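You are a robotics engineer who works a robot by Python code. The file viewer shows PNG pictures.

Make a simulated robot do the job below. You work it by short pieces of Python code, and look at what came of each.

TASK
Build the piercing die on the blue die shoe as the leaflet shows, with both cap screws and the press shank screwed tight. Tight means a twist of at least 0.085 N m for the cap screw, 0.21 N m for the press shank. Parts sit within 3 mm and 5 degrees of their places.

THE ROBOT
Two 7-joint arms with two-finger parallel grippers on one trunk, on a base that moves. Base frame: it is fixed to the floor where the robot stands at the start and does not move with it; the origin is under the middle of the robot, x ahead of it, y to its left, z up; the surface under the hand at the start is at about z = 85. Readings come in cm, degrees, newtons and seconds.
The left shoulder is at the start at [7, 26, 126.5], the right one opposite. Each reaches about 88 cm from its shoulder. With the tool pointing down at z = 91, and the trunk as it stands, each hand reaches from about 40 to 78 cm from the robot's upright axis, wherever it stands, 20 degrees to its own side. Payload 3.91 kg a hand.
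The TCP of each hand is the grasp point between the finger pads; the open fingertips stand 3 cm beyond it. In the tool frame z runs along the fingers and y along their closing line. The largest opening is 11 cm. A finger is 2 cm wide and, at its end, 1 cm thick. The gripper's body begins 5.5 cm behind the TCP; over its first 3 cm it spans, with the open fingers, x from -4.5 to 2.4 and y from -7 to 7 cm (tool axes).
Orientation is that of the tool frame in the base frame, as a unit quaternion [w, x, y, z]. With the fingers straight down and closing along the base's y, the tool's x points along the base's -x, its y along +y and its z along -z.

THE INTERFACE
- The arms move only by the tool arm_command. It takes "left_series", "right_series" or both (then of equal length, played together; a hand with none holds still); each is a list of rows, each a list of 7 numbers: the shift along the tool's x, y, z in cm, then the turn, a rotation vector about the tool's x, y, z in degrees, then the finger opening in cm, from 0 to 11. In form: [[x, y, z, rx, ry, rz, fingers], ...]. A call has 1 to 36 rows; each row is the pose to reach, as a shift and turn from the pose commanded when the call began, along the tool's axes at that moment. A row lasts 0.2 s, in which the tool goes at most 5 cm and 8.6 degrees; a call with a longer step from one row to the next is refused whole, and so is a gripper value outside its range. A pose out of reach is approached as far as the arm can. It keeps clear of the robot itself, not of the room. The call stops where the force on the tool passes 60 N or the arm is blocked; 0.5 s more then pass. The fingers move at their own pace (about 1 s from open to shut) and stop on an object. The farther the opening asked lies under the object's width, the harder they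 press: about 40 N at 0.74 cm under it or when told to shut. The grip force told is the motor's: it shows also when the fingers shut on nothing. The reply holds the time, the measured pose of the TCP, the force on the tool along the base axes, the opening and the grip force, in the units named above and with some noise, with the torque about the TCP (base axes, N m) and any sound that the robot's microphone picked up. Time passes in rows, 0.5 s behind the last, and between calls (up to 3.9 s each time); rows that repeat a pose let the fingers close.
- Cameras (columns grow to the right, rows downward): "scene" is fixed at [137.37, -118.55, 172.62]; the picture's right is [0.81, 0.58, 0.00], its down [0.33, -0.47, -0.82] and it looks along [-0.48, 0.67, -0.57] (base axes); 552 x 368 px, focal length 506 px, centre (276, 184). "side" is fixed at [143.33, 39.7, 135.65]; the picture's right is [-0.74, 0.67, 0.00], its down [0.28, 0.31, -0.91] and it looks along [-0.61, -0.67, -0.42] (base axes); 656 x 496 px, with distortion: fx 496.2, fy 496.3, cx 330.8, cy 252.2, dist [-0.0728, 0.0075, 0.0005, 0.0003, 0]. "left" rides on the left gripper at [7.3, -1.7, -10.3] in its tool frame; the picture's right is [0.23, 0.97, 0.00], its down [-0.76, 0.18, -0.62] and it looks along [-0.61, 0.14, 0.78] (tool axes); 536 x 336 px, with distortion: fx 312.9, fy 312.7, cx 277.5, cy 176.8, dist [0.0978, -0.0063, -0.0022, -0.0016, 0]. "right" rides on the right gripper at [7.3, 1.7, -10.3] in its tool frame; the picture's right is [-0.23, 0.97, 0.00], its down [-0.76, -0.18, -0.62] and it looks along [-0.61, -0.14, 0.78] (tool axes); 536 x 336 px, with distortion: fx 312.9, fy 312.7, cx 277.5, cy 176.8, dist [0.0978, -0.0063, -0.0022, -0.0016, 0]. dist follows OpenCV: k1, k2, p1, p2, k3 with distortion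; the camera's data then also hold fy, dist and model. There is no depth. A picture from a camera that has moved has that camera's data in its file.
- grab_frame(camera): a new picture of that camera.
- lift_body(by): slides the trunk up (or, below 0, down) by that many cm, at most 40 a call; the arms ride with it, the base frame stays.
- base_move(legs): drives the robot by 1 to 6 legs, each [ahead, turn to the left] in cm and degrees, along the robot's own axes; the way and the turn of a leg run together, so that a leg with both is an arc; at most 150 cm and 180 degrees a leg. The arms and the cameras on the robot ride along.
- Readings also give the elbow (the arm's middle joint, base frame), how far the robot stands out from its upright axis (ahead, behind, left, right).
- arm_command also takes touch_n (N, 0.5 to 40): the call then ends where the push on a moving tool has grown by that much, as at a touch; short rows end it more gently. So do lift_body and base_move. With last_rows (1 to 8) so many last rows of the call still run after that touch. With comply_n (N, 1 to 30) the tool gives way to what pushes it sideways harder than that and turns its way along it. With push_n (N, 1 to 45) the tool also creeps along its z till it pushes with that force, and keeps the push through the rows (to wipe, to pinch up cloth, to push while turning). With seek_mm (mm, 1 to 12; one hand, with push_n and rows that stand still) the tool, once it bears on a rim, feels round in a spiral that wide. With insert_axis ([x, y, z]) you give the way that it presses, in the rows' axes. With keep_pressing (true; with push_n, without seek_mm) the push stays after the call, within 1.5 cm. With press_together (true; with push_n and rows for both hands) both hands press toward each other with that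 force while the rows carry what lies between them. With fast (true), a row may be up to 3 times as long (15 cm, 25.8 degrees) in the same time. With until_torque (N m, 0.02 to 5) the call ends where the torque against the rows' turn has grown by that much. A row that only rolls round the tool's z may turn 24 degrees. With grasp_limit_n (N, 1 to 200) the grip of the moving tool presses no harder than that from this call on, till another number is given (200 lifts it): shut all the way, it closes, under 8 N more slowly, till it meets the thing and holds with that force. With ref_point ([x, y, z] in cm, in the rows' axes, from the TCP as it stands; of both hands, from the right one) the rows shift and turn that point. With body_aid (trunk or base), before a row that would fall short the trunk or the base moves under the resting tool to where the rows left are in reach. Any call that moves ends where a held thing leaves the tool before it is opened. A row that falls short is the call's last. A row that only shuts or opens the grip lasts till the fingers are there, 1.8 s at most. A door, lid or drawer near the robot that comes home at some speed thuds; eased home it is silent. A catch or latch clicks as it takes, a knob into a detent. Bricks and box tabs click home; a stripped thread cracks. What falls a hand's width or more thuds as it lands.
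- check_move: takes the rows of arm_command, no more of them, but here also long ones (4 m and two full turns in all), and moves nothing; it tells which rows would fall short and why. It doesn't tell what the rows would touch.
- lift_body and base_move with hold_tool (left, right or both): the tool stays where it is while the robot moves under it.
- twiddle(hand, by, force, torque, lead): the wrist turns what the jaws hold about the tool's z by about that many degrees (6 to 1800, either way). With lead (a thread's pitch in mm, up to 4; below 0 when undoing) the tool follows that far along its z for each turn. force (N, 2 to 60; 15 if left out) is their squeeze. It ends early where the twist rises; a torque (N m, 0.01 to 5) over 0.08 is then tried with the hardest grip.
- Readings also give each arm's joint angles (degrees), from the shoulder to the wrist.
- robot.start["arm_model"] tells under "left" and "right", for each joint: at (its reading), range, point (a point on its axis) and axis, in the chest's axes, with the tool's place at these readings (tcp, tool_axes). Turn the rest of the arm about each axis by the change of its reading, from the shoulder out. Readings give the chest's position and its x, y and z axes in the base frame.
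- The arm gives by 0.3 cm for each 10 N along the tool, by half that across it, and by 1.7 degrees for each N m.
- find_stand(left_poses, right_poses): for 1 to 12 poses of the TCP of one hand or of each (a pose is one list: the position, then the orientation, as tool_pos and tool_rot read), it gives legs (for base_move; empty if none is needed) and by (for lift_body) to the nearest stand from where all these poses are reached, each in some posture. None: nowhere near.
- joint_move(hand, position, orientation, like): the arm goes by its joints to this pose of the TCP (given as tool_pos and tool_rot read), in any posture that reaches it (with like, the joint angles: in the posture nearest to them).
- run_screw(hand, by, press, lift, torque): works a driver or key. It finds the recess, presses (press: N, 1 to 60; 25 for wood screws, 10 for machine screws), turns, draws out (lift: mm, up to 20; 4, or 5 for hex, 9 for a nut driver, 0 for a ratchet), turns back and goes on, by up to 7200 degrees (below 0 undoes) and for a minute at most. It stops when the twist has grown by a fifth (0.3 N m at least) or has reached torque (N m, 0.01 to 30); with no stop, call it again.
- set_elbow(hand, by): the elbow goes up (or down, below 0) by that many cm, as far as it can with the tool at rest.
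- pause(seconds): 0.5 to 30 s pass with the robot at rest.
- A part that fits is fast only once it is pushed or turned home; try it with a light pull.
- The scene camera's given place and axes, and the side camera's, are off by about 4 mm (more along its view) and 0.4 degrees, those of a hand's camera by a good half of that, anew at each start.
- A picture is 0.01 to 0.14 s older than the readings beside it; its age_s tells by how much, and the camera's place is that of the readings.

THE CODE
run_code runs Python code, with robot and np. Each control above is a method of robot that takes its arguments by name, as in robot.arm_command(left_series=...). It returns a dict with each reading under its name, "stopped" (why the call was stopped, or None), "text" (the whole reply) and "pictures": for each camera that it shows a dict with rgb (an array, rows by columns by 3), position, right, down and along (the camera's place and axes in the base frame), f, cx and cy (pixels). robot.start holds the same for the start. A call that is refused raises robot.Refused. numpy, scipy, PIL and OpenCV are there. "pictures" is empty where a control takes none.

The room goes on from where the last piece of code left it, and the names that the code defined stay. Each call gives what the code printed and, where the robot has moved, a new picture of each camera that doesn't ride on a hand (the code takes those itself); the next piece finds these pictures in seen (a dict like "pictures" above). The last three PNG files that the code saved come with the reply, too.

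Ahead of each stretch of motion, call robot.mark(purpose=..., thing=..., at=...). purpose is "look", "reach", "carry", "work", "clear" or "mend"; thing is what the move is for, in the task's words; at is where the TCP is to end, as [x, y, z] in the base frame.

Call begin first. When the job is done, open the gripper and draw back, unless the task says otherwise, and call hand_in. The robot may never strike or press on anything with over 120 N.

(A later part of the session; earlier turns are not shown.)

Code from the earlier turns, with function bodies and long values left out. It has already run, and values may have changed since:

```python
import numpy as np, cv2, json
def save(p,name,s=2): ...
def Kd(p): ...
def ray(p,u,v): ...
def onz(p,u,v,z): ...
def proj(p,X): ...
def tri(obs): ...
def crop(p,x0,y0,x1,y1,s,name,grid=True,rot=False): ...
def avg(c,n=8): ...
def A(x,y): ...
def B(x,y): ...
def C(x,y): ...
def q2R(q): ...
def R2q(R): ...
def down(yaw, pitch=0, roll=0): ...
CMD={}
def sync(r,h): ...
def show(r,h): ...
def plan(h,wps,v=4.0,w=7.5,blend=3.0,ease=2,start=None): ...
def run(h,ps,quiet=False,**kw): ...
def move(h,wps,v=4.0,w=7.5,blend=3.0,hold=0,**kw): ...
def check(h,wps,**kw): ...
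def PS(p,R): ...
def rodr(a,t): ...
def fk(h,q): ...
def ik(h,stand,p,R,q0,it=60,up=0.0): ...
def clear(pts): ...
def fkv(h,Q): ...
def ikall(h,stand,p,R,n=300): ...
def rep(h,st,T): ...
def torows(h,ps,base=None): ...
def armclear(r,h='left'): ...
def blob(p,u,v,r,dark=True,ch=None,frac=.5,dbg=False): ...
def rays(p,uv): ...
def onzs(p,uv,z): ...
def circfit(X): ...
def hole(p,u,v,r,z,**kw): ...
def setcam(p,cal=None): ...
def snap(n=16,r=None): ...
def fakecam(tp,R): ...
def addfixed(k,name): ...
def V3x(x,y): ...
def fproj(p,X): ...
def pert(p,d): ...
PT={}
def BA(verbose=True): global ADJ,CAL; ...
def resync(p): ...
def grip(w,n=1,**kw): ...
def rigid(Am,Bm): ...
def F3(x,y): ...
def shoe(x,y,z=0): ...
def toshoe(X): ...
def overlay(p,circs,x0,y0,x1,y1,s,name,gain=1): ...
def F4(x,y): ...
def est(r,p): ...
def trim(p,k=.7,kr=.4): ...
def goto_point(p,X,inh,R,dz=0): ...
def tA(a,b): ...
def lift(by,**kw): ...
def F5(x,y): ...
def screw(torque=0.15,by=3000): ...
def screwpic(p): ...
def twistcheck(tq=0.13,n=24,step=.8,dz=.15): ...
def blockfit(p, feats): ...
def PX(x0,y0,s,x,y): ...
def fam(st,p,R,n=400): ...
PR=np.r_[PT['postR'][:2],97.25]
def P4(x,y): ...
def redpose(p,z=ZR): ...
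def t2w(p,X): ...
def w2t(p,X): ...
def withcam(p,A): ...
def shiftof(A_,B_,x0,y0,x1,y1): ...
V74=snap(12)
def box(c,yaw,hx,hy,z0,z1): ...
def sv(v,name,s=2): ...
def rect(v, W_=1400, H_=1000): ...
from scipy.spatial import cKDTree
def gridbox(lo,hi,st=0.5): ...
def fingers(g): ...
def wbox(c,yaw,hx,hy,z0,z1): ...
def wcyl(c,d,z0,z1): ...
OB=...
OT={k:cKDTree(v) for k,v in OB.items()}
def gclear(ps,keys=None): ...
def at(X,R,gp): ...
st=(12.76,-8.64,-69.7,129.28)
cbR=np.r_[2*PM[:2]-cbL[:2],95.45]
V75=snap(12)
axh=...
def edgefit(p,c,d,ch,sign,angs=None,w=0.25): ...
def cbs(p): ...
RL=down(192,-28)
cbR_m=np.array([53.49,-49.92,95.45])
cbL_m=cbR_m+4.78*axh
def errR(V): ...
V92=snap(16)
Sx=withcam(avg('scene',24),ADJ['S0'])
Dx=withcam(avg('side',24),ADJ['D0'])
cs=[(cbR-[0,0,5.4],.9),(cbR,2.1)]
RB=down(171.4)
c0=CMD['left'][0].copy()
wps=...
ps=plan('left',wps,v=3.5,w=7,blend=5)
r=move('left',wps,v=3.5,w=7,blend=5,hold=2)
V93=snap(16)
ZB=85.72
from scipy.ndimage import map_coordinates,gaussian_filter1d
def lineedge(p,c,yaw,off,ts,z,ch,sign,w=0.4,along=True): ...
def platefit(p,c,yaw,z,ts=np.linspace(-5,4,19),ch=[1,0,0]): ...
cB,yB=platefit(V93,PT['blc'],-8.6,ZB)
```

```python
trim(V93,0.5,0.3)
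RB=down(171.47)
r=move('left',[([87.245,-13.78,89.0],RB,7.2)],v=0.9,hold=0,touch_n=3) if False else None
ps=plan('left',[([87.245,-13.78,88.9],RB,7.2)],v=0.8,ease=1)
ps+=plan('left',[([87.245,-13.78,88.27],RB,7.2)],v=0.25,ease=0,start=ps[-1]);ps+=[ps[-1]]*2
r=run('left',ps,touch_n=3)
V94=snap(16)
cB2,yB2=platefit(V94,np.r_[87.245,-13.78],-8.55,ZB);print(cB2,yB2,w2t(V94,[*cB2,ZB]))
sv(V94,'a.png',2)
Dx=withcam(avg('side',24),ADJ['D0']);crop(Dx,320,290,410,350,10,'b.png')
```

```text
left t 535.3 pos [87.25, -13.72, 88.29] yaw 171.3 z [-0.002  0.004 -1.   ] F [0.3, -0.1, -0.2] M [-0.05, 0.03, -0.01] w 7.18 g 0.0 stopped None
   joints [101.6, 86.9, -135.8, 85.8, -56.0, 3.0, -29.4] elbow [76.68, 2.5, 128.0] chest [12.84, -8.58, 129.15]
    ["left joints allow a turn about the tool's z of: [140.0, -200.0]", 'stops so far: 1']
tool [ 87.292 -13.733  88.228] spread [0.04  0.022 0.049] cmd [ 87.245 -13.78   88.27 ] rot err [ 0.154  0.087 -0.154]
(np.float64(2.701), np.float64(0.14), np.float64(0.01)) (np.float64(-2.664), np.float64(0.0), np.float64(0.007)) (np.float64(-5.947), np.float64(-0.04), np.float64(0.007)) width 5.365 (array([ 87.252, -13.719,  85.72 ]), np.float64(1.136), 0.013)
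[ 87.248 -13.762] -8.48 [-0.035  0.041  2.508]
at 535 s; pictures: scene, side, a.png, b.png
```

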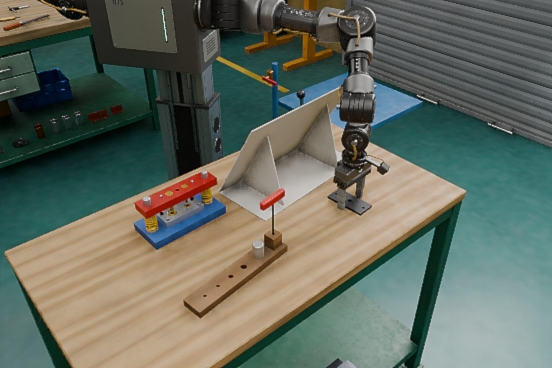

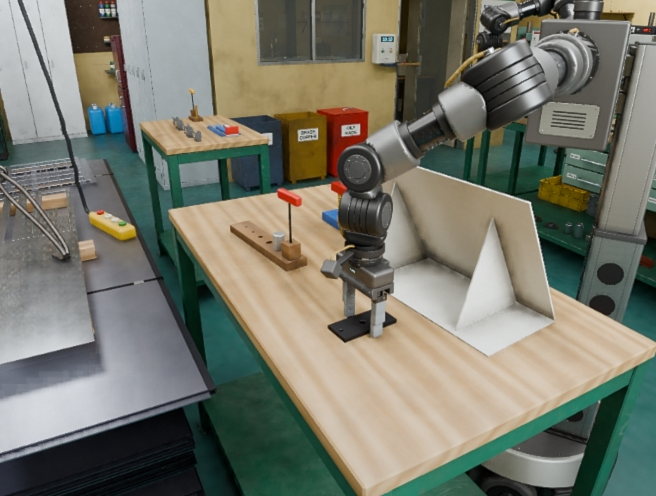

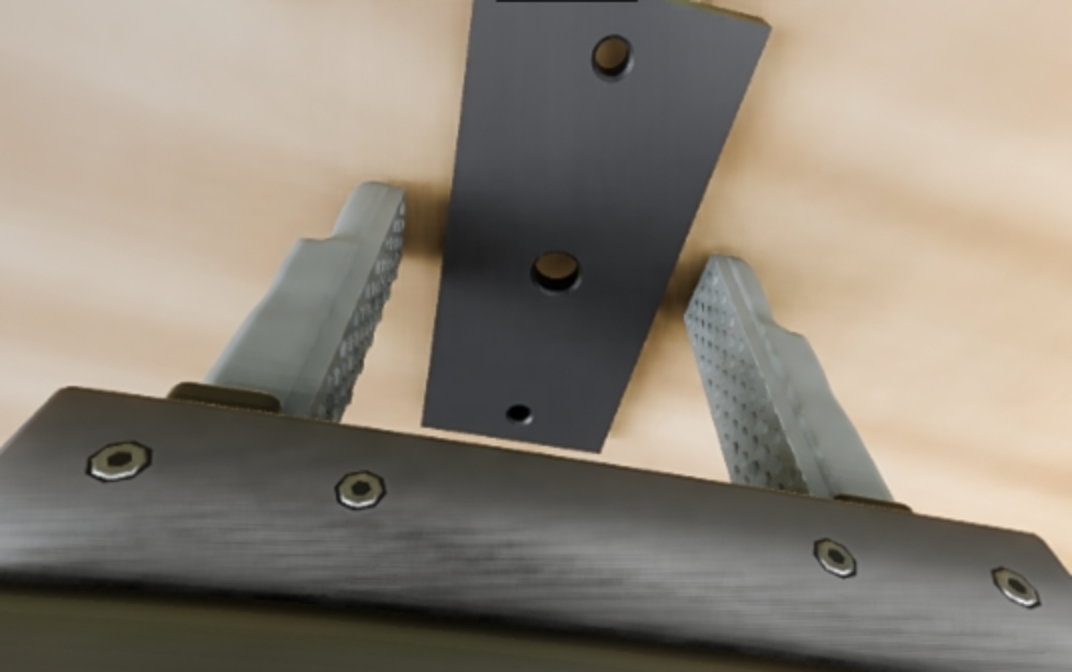

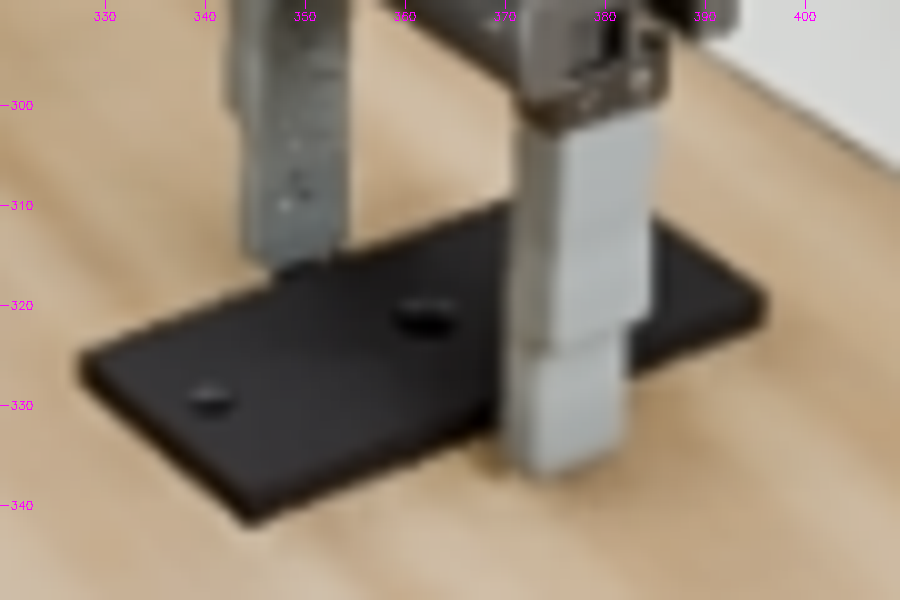

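```python
r=grip(4.65)
V95=snap(16)
def holesB(p,z):
    o={}
    for k,(u,v,d) in dict(c=(278,135.5,1.14),near=(306,28.7,.66),far=(259.3,206.5,.66)).items():
        X=onz(p,u,v,z);o[k]=X
    return o
cB3,yB3=platefit(V95,np.r_[87.245,-13.76],-8.5,ZB,ts=np.r_[np.linspace(-5.3,-3.5,5),np.linspace(2,5,8)]);print(cB3,yB3,w2t(V95,[*cB3,ZB]))
crop(V95,240,5,340,225,5,'a.png')
if r['left_grip_force']>15 and r['left_width']>5:
    robot.mark(purpose='carry',thing='backing plate',at=[53.96,-47.58,98.6])
    c0=CMD['left'][0].copy()
    r=move('left',[(c0+[0.3,-0.8,3.5],RB)],v=1.0)
    V96=snap(16)
    sv(V96,'b.png',2)
```

```text
left t 536.6 pos [87.21, -13.68, 88.28] yaw 171.4 z [ 0.002 -0.002 -1.   ] F [-0.2, 0.2, 0.4] M [0.08, 0.05, 0.02] w 5.4 g 40.1 stopped None
   joints [101.6, 87.3, -135.7, 86.2, -55.8, 2.7, -29.5] elbow [76.63, 2.93, 128.06] chest [12.83, -8.57, 129.15]
    ["left joints allow a turn about the tool's z of: [140.0, -200.0]", 'stops so far: 1']
tool [ 87.187 -13.669  88.201] spread [0.016 0.015 0.062] cmd [ 87.245 -13.78   88.27 ] rot err [-0.194 -0.051 -0.158]
(np.float64(2.735), np.float64(-0.58), np.float64(0.109)) (np.float64(-2.584), np.float64(-0.06), np.float64(0.005)) (np.float64(-6.024), np.float64(0.13), np.float64(0.013)) width 5.319 (array([ 87.186, -13.629,  85.72 ]), np.float64(1.142), 0.011)
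[ 87.256 -13.685] -8.82 [ 0.067 -0.002  2.481]
left t 538.4 pos [87.65, -14.46, 91.7] yaw 171.4 z [ 0.002 -0.    -1.   ] F [0.7, 0.7, -4.8] M [-0.01, 0.03, 0.02] w 5.36 g 40.2 stopped None
   joints [105.9, 89.1, -130.3, 87.2, -65.5, 1.3, -30.8] elbow [76.34, 3.8, 127.93] chest [12.87, -8.62, 129.15]
    ["left joints allow a turn about the tool's z of: [140.0, -200.0]", 'stops so far: 1']
tool [ 87.623 -14.515  91.688] spread [0.048 0.039 0.038] cmd [ 87.545 -14.58   91.77 ] rot err [-0.09  -0.108 -0.193]
at 538 s; pictures: scene, side, a.png, b.png
```

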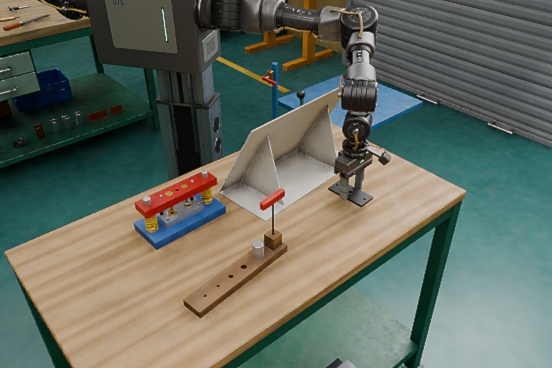

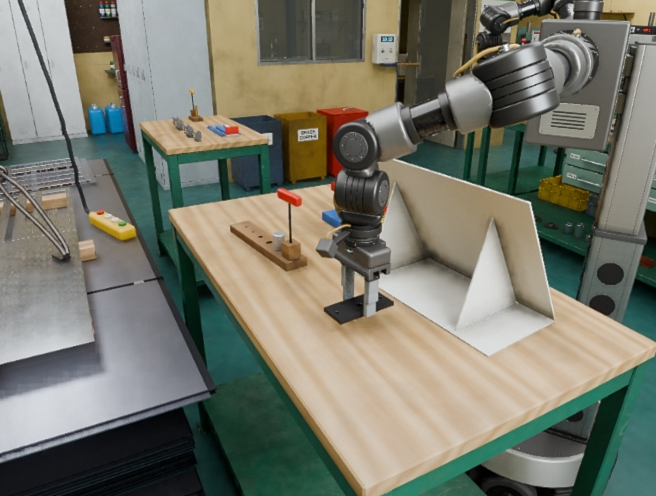

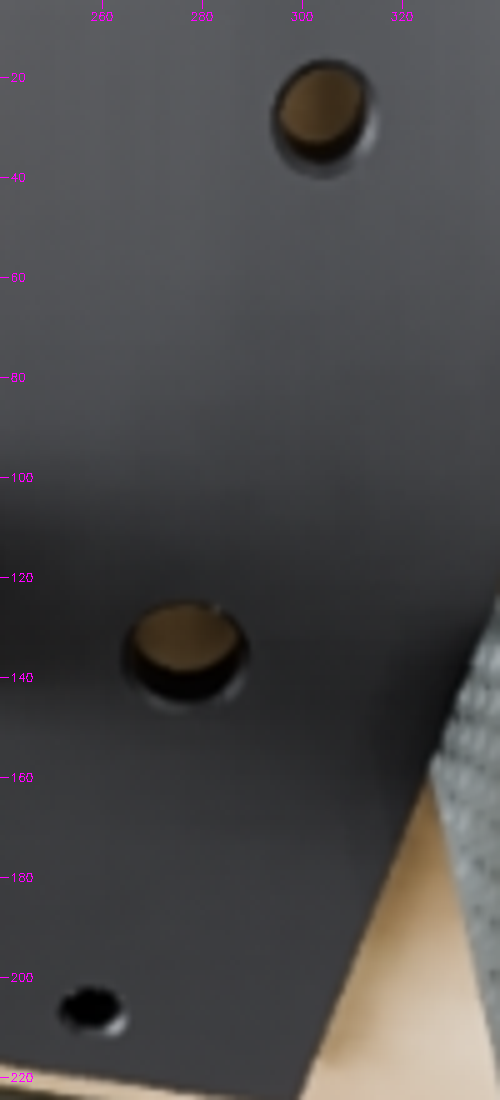

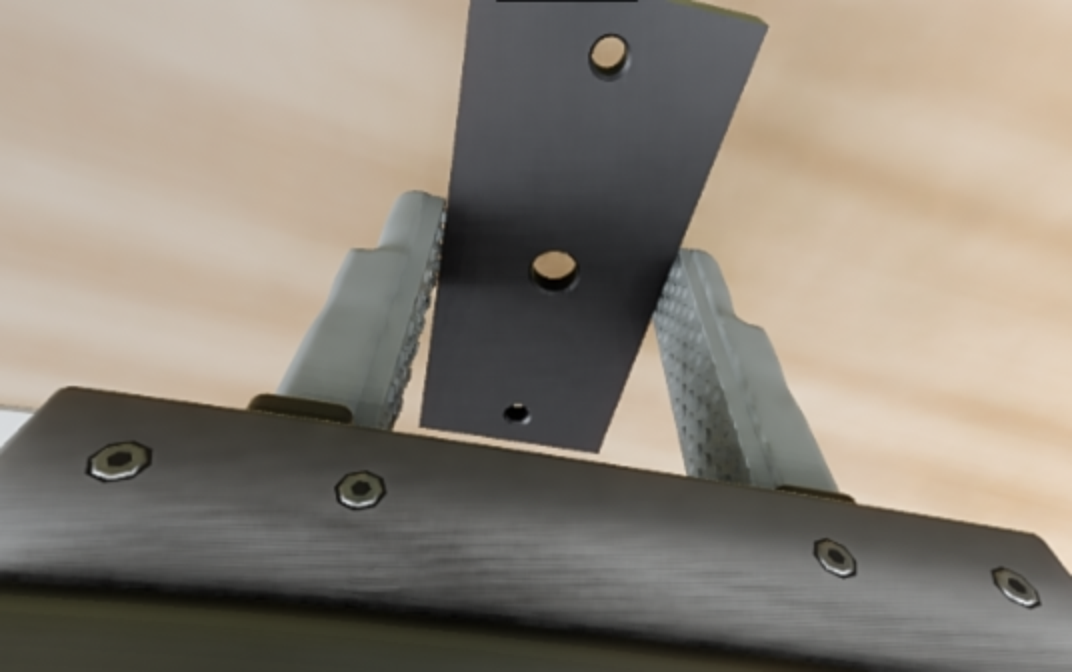

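```python
BT={k:w2t(V95,onz(V95,u,v,ZB)) for k,(u,v) in dict(c=(276.7,135.2),near=(304.3,28.0),far=(258,206.7)).items()};print(BT)
for box_ in [(288,10,322,46),(260,120,294,152),(246,196,270,216)]: 
    try: print(shiftof(V95,V96,*box_))
    except Exception as e: print('x')
HC=cbR_m+2.39*axh-[0.02,0,0];print(HC)
Rp=down(258.2)
c0=CMD['left'][0].copy()
tg=np.r_[HC[:2],100.2]
wps=[([88.8,-22,100.5],down(180)),([87.5,-35,108.5],down(200)),([79,-48.5,109],down(225)),([65,-51,105.5],down(250)),(tg+[0,0,2],Rp)]
ps=plan('left',wps,v=3.3,w=6,blend=5)
ps+=plan('left',[(tg,Rp)],v=0.8,ease=1,start=ps[-1]);ps+=[ps[-1]]*2
print(len(ps));gclear(ps)
PB=gridbox([-5.9,-2.7,2.5],[5.9,2.7,3.15])
print({k:round(min(OT[k].query(R_.apply(PB)+p_)[0].min() for p_,R_,g_ in ps),1) for k in OT})
c=robot.check_move(left_series=torows('left',ps));print(c['text'])
if 'every row' in c['text'] and len(ps)<=36:
    r=run('left',ps)
    V97=snap(16)
    for k in BT: print(k,toshoe(t2w(V97,BT[k])))
    print(toshoe(HC))
    overlay(V97,[(HC+4.77*axh+[0,0,.6],.58),(HC,1.03),(cbL_m,1.6)],190,0,400,230,4,'a.png')
```

```text
{'c': array([-0.034, -0.032,  2.48 ]), 'near': array([ 4.688, -0.045,  2.487]), 'far': array([-4.848, -0.023,  2.474])}
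x
(array([0.06, 0.28], dtype=float32), 0.708)
(array([-0.25,  0.4 ], dtype=float32), 0.885)
[ 53.96  -47.581  95.45 ]
30
{'key': (3.6, 10), 'blk': (14.9, 6), 'leaf': (7.6, 19), 'posts': (7.3, 29), 'holder': (1.7, 29), 'shank': (14.2, 15)}
{'key': np.float64(2.6), 'blk': np.float64(13.8), 'leaf': np.float64(10.2), 'posts': np.float64(2.0), 'holder': np.float64(1.6), 'shank': np.float64(13.5)}
every row is in reach
left t 544.4 pos [53.84, -47.46, 100.23] yaw -102.2 z [-0.    -0.003 -1.   ] F [-0.4, -0.3, -2.8] M [-0.02, 0.01, 0.02] w 5.36 g 40.0 stopped None
   joints [102.5, 33.1, -115.5, 106.7, -69.2, 4.7, 129.5] elbow [68.2, -30.34, 135.13] chest [12.91, -8.52, 128.95]
    ["left joints allow a turn about the tool's z of: [310.0, -40.0]", 'stops so far: 1']
tool [ 53.861 -47.42  100.189] spread [0.06  0.082 0.029] cmd [ 53.96  -47.581 100.2  ] rot err [-0.138  0.063 -0.428]
c [[-0.128  0.093 10.269]]
near [[-0.107  4.815 10.25 ]]
far [[-0.152 -4.721 10.288]]
[[ 0.036 -0.003  8.01 ]]
at 544 s; pictures: scene, side, a.png
```

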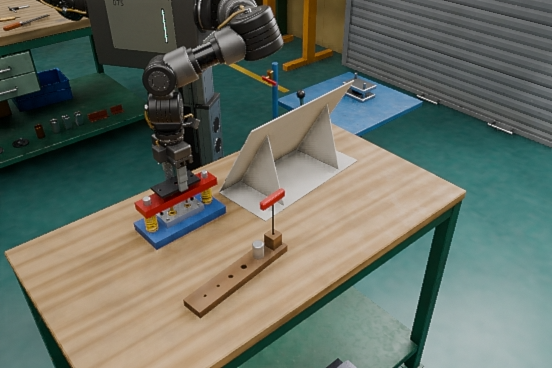

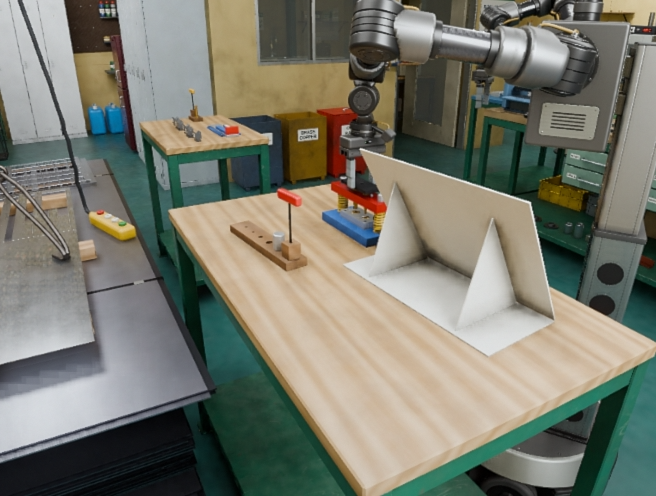

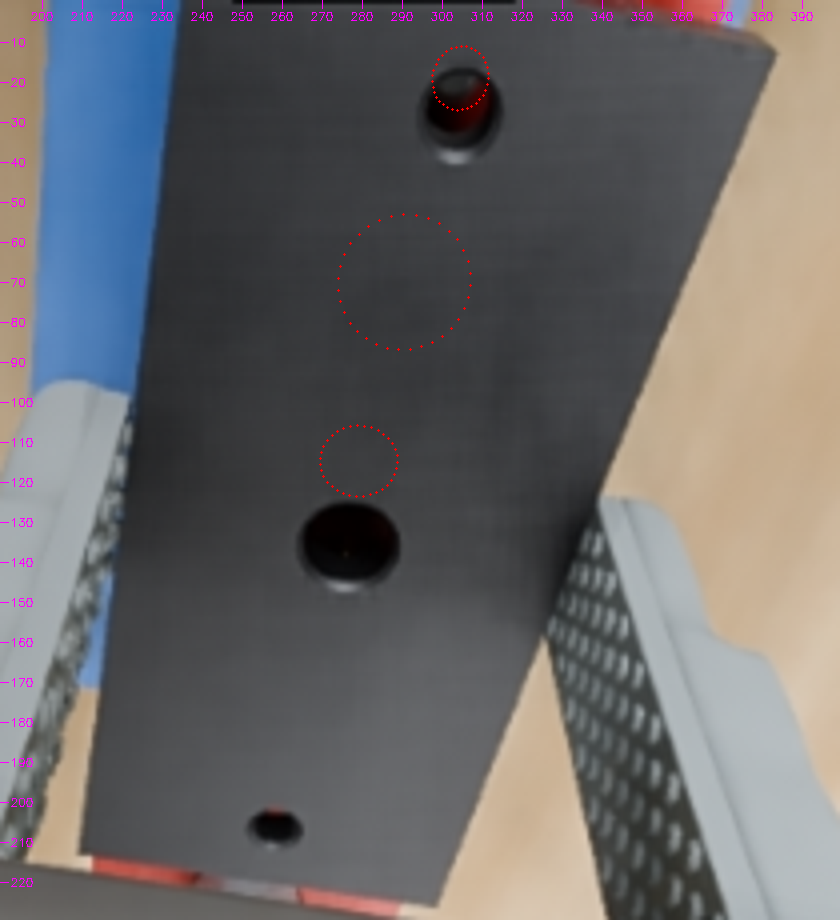

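```python
zt=V74['tp'][2]-1.4;print(zt)
for nm,V,dz in (('V74',V74,(0,0)),('V75',V75,(-0.95,3.24))):
    for z in (95.45,95.5):
        X=onz(V,276.8+dz[0],148.6+dz[1],z);print(nm,z,X,toshoe(X))
pn=hole(V75,307.3,44.5,9,96.05,dark=False,ch=[-1,1,1]);print(pn,toshoe(pn[1]))
V97b=snap(40)
overlay(V97b,[(HC+4.77*axh+[0,0,.6],.56)],284,6,326,48,20,'a.png',gain=3.5)
crop(V75,284,22,326,64,20,'b.png')
overlay(V97b,[(PR,1.9),(HC-4.77*axh+[0,0,.6],.56)],200,190,310,235,9,'c.png',gain=1.5)
```

```text
95.51371233348961
V74 95.45 [ 53.935 -47.511  95.45 ] [[-0.003  0.06   8.01 ]]
V74 95.5 [ 53.934 -47.478  95.5  ] [[-0.01   0.092  8.06 ]]
V75 95.45 [ 53.925 -47.474  95.45 ] [[-0.02   0.094  8.01 ]]
V75 95.5 [ 53.924 -47.44   95.5  ] [[-0.028  0.127  8.06 ]]
(array([306.936,  44.547]), array([ 54.866, -42.775,  96.05 ]), np.float64(0.6107186266825169), np.float64(0.0201569795806585)) [[-0.062  4.886  8.61 ]]
tool [ 53.861 -47.42  100.189] spread [0.06  0.082 0.029] cmd [ 53.96  -47.581 100.2  ] rot err [-0.138  0.063 -0.428]
at 544 s; pictures: a.png, b.png, c.png
```

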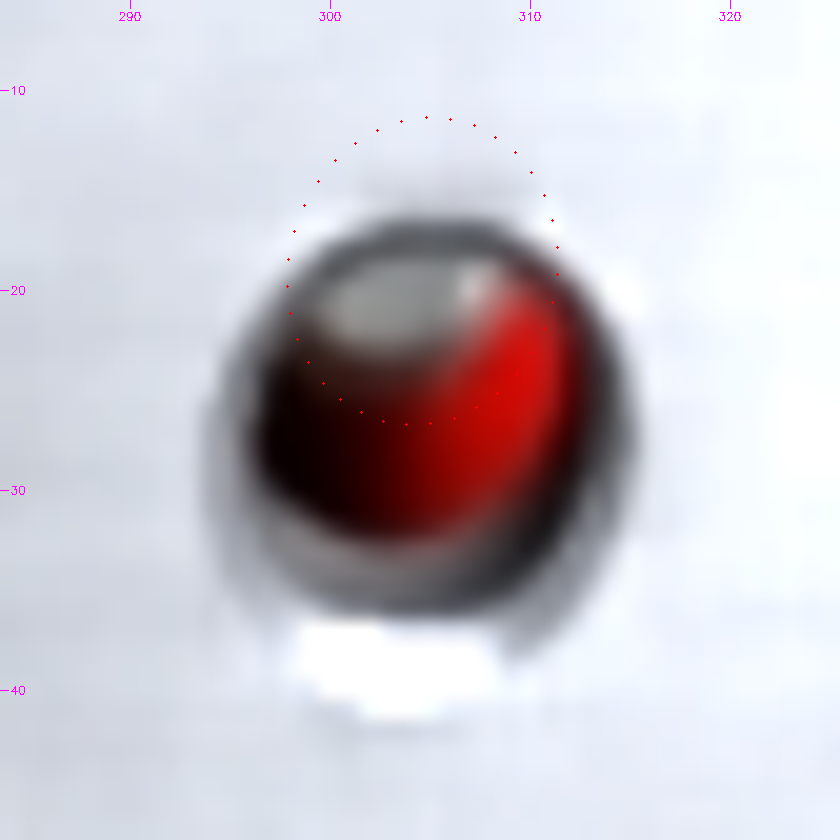

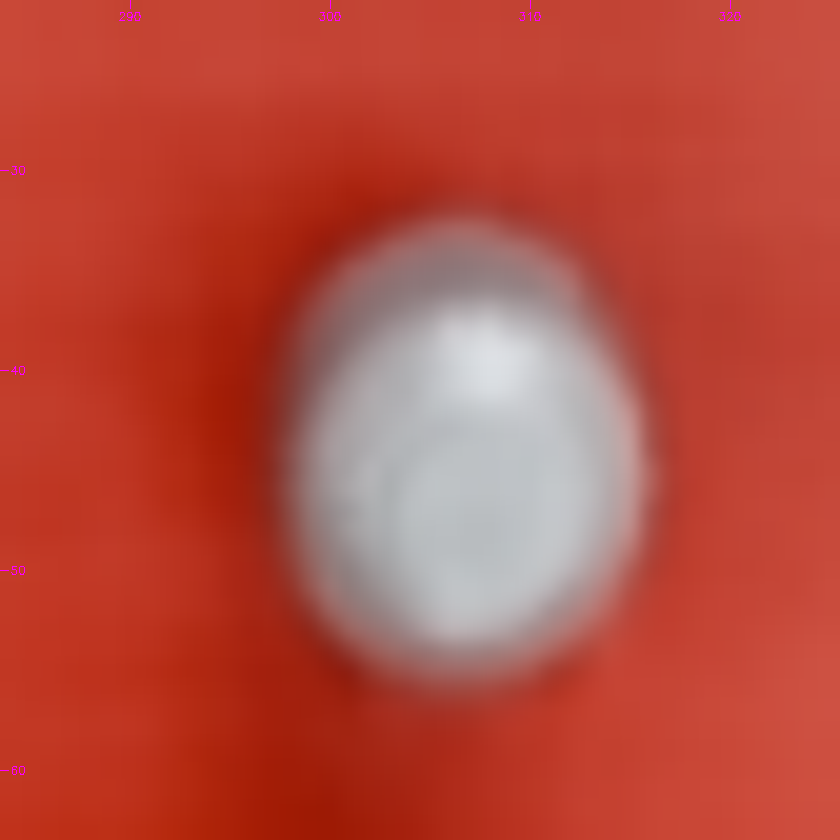

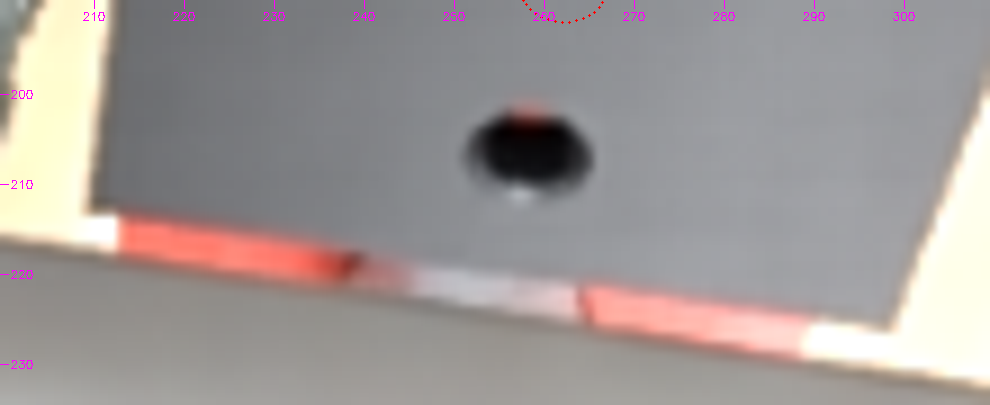

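```python
nv=np.array([np.cos(np.radians(-11.83)),np.sin(np.radians(-11.83)),0])
c0=CMD['left'][0].copy()
Rp2=down(258.45)
r=move('left',[(c0+0.02*nv+0.09*axh+[0,0,-0.85],Rp2)],v=0.3,hold=2,touch_n=4)
V98=snap(40)
for k in BT: print(k,toshoe(t2w(V98,BT[k])))
pinN=shoe(-0.035,4.85,8.61)
overlay(V98,[(pinN,.56),(t2w(V98,BT['near']+[0,0,.62]),.64)],284,6,326,48,20,'a.png',gain=3.5)
overlay(V98,[(shoe(-0.01,-4.68,8.61),.56)],200,190,310,235,9,'c.png',gain=1.5)
```

```text
left t 546.0 pos [54.03, -47.44, 99.37] yaw -101.9 z [ 0.002  0.001 -1.   ] F [-0.1, 1.0, -3.5] M [-0.01, 0.01, 0.02] w 5.36 g 40.4 stopped None
   joints [101.5, 33.0, -115.7, 106.2, -68.8, 3.9, 129.5] elbow [68.34, -30.42, 134.63] chest [12.92, -8.52, 128.95]
    ["left joints allow a turn about the tool's z of: [310.0, -40.0]", 'stops so far: 1']
tool [ 54.033 -47.391  99.338] spread [0.025 0.066 0.032] cmd [ 53.998 -47.497  99.35 ] rot err [-0.002 -0.067 -0.409]
c [[0.04  0.164 9.418]]
near [[0.038 4.886 9.412]]
far [[ 0.038 -4.65   9.423]]
at 546 s; pictures: scene, side, a.png, c.png
```

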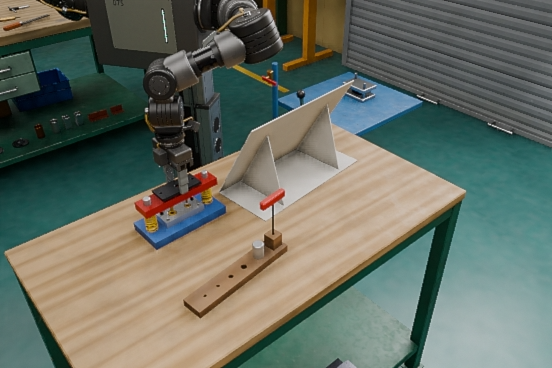

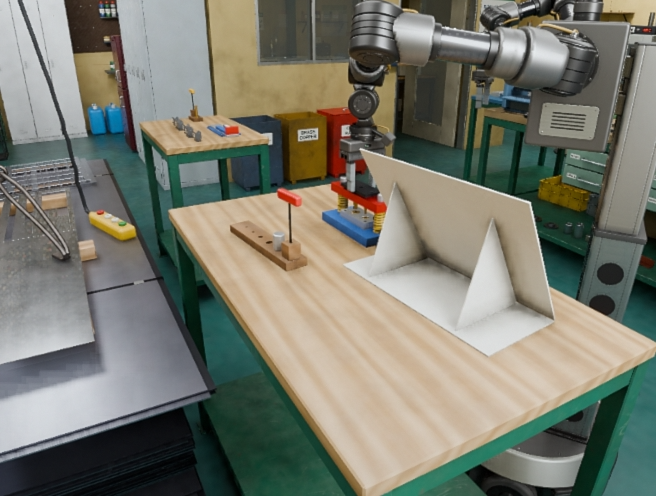

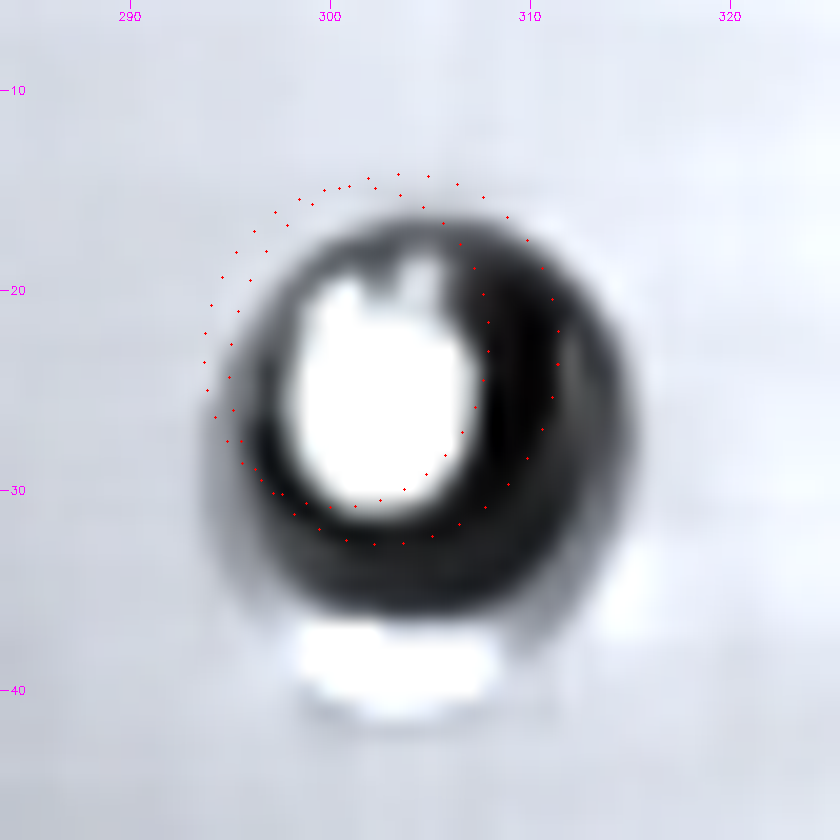

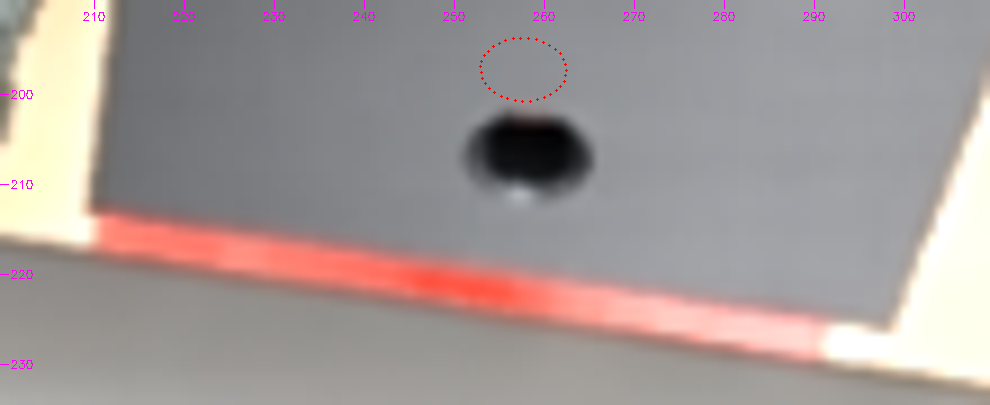

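```python
c0=CMD['left'][0].copy()
d=-0.04*nv-0.05*axh
r=move('left',[(c0+d+[0,0,-0.15],Rp2),(c0+d+[0,0,-1.05],Rp2)],v=0.18,blend=0.1,hold=1,touch_n=5)
V99=snap(30)
for k in BT: print(k,toshoe(t2w(V99,BT[k])))
crop(V99,200,0,400,235,4,'a.png')
Sx=withcam(avg('scene',24),ADJ['S0']);Dx=withcam(avg('side',24),ADJ['D0'])
crop(Sx,140,160,215,215,14,'b.png');crop(Dx,330,165,390,220,16,'c.png')
```

```text
left t 547.7 pos [53.78, -47.45, 98.96] yaw -102.0 z [ 0.002  0.001 -1.   ] F [-0.1, -0.1, -2.7] M [-0.02, -0.03, 0.03] w 5.36 g 40.2 stopped stopped in row 6 (left hand): the force on the tool changed by as much as was asked; the commanded pose now lies on the row's line, as far along as the tool got
   joints [101.4, 32.5, -116.9, 105.8, -67.7, 3.7, 129.5] elbow [67.8, -30.67, 134.48] chest [12.89, -8.51, 128.99]
    ["left joints allow a turn about the tool's z of: [310.0, -40.0]", 'stops so far: 1', "stopped in row 6 (left hand): the force on the tool changed by as much as was asked; the commanded pose now lies on the row's line, as far along as the tool got"]
tool [ 53.925 -47.433  98.833] spread [0.107 0.067 0.103] cmd [ 53.78 -47.45  98.96] rot err [-0.021 -0.041  0.044]
c [[-0.056  0.104  8.913]]
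near [[-0.056  4.826  8.913]]
far [[-0.058 -4.71   8.913]]
at 548 s; pictures: scene, side, a.png, b.png, c.png
```

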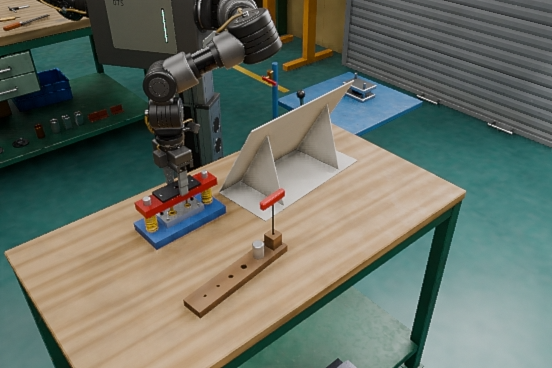

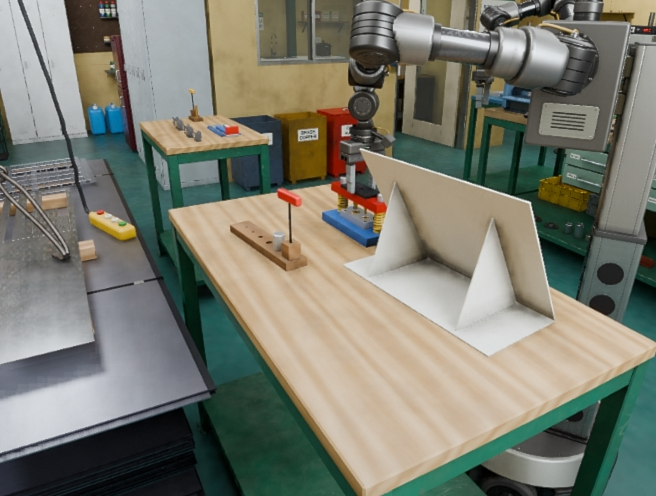

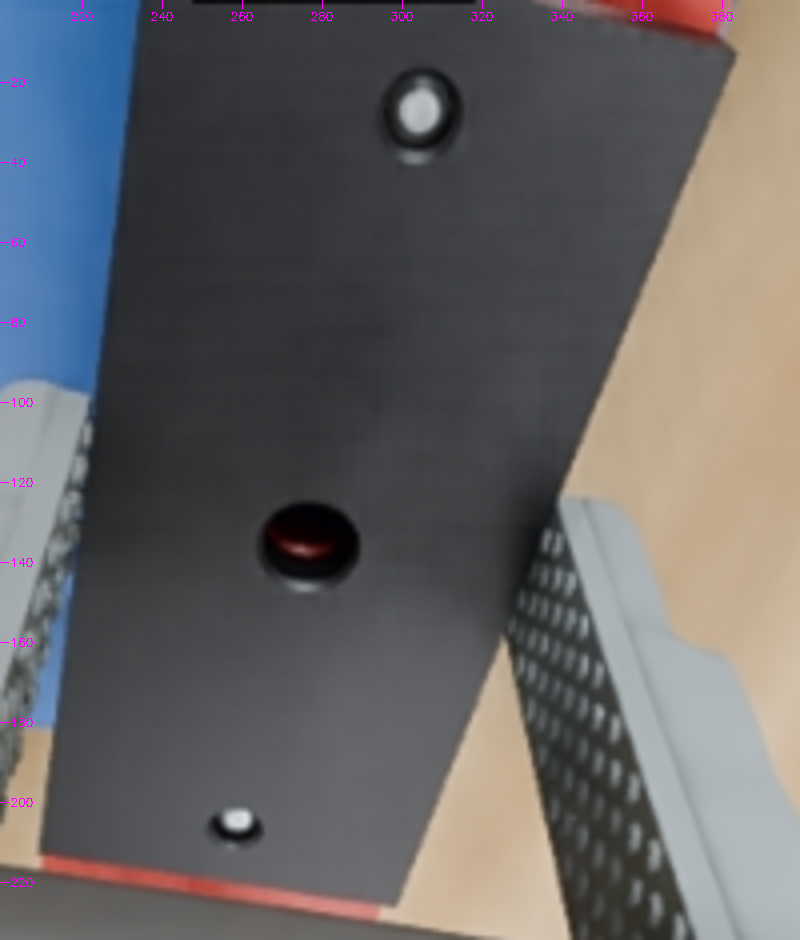

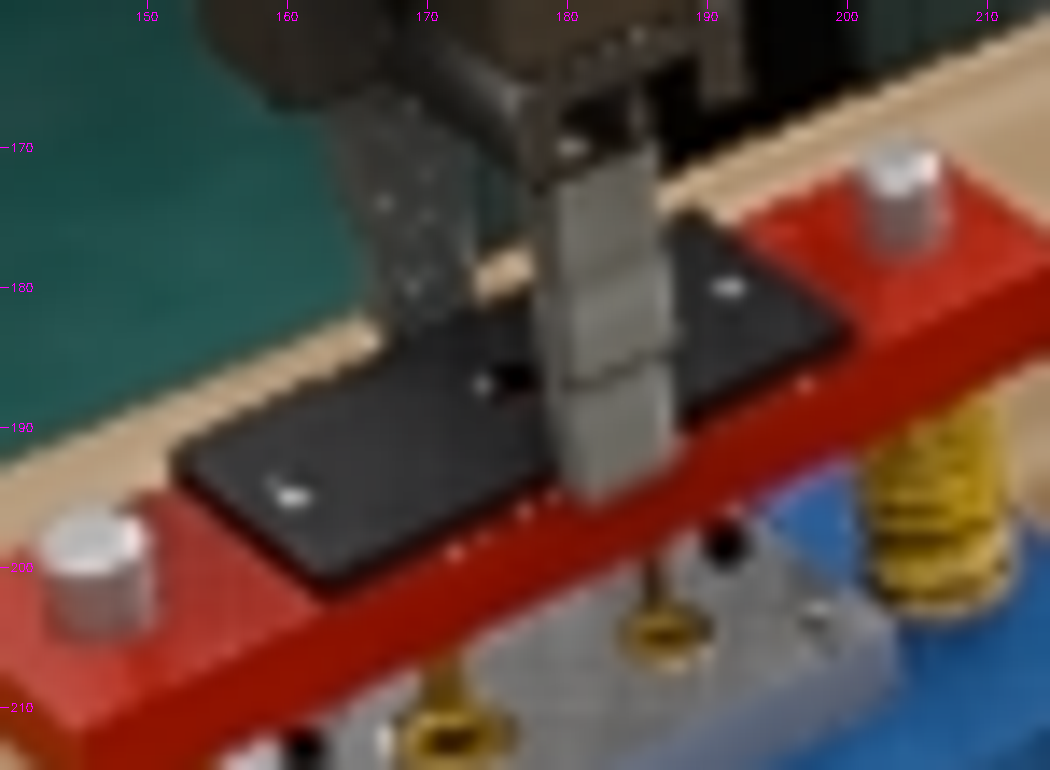

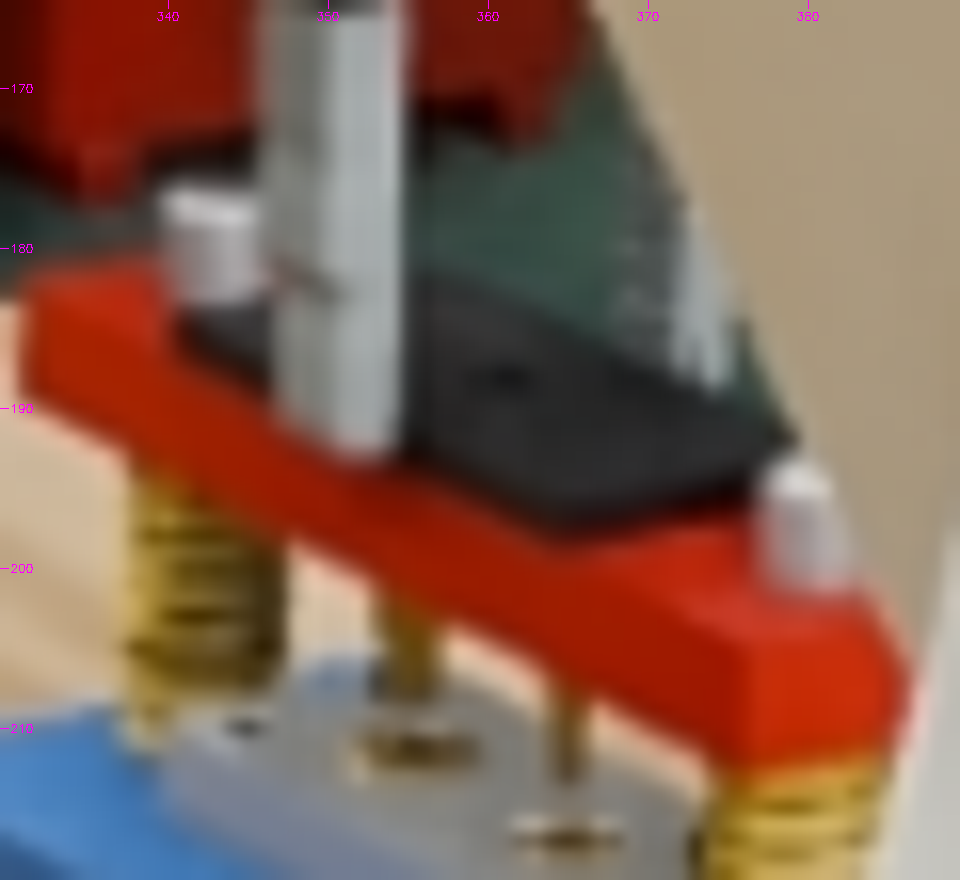

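```python
resync(V99)
c0=CMD['left'][0].copy();R0_=CMD['left'][1]
r=move('left',[(c0+[0.0,0,-0.45],R0_)],v=0.15,hold=1,touch_n=5)
V100=snap(16)
robot.mark(purpose='clear',thing='backing plate',at=[float(x) for x in V100['tp']])
r=grip(6.8)
V101=snap(24)
for box_ in [(288,10,322,46),(260,120,294,152),(246,196,270,216)]: 
    try: print(shiftof(V100,V101,*box_))
    except Exception as e: print('x')
crop(V101,180,0,400,235,4,'a.png')
Dx=withcam(avg('side',24),ADJ['D0']);crop(Dx,330,165,390,220,16,'c.png')
XK=np.array([80.70,-47.88,90.82])
OB['shank']=wcyl(XK,2.8,86.6,90.8);OT['shank']=cKDTree(OB['shank'])
gk=np.array([-0.1,0,2.0])
for psi in (195,205,215,225):
  for pit in (-28,-34,-40):
    R=down(psi,pit);print(psi,pit,end=' ');gclear([(at(XK+[0,0,dz-0.9],R,gk),R,4.0) for dz in np.arange(0,4,.5)],['key','blk'])
    w=at(XK,R,gk)+R.apply([0,0,-27]);print('      wrist dist',round(np.hypot(w[0]-39.6,w[1]+6.1),1))
```

```text
left t 549.1 pos [53.77, -47.47, 98.96] yaw -101.9 z [ 0.003 -0.    -1.   ] F [0.4, -0.8, -3.3] M [0.04, -0.01, -0.04] w 5.36 g 39.9 stopped stopped in row 4 (left hand): the force on the tool changed by as much as was asked; the commanded pose now lies on the row's line, as far along as the tool got
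   joints [101.4, 32.5, -116.8, 105.8, -67.8, 3.6, 129.5] elbow [67.98, -30.79, 134.35] chest [12.89, -8.51, 128.99]
    ["left joints allow a turn about the tool's z of: [310.0, -40.0]", 'stops so far: 1', "stopped in row 4 (left hand): the force on the tool changed by as much as was asked; the commanded pose now lies on the row's line, as far along as the tool got"]
tool [ 53.924 -47.457  98.848] spread [0.111 0.053 0.104] cmd [ 53.77 -47.47  98.96] rot err [ 0.004 -0.021 -0.011]
left t 549.9 pos [53.8, -47.4, 98.74] yaw -101.8 z [ 0.002  0.001 -1.   ] F [-0.3, 0.2, -0.8] M [0.02, 0.03, 0.0] w 6.77 g 0.0 stopped None
   joints [101.3, 32.5, -116.7, 106.0, -67.9, 3.5, 130.0] elbow [67.98, -30.79, 134.35] chest [12.89, -8.49, 129.0]
    ["left joints allow a turn about the tool's z of: [310.0, -40.0]", 'stops so far: 1']
tool [ 53.815 -47.342  98.76 ] spread [0.059 0.051 0.064] cmd [ 53.77 -47.47  98.96] rot err [ 0.064 -0.032  0.237]
(array([2.12, 2.24], dtype=float32), 0.986)
(array([1.38, 1.46], dtype=float32), 0.951)
(array([1.16, 1.04], dtype=float32), 0.981)
195 -28 {'key': (0.9, 5), 'blk': (0.4, 0)}
      wrist dist 53.3
195 -34 {'key': (1.5, 0), 'blk': (0.4, 0)}
      wrist dist 52.6
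195 -40 {'key': (1.7, 0), 'blk': (0.4, 0)}
      wrist dist 52.0
205 -28 {'key': (1.2, 6), 'blk': (0.4, 0)}
      wrist dist 55.6
205 -34 {'key': (1.5, 0), 'blk': (0.4, 0)}
      wrist dist 55.3
205 -40 {'key': (1.7, 2), 'blk': (0.4, 0)}
      wrist dist 55.2
215 -28 {'key': (1.3, 0), 'blk': (0.5, 1)}
      wrist dist 57.9
215 -34 {'key': (1.6, 0), 'blk': (0.5, 0)}
      wrist dist 58.2
215 -40 {'key': (1.9, 0), 'blk': (0.5, 1)}
      wrist dist 58.5
225 -28 {'key': (1.4, 0), 'blk': (0.7, 0)}
      wrist dist 60.3
225 -34 {'key': (1.7, 0), 'blk': (0.7, 2)}
      wrist dist 60.9
225 -40 {'key': (1.9, 0), 'blk': (0.7, 1)}
      wrist dist 61.6
at 550 s; pictures: scene, side, a.png, c.png
```

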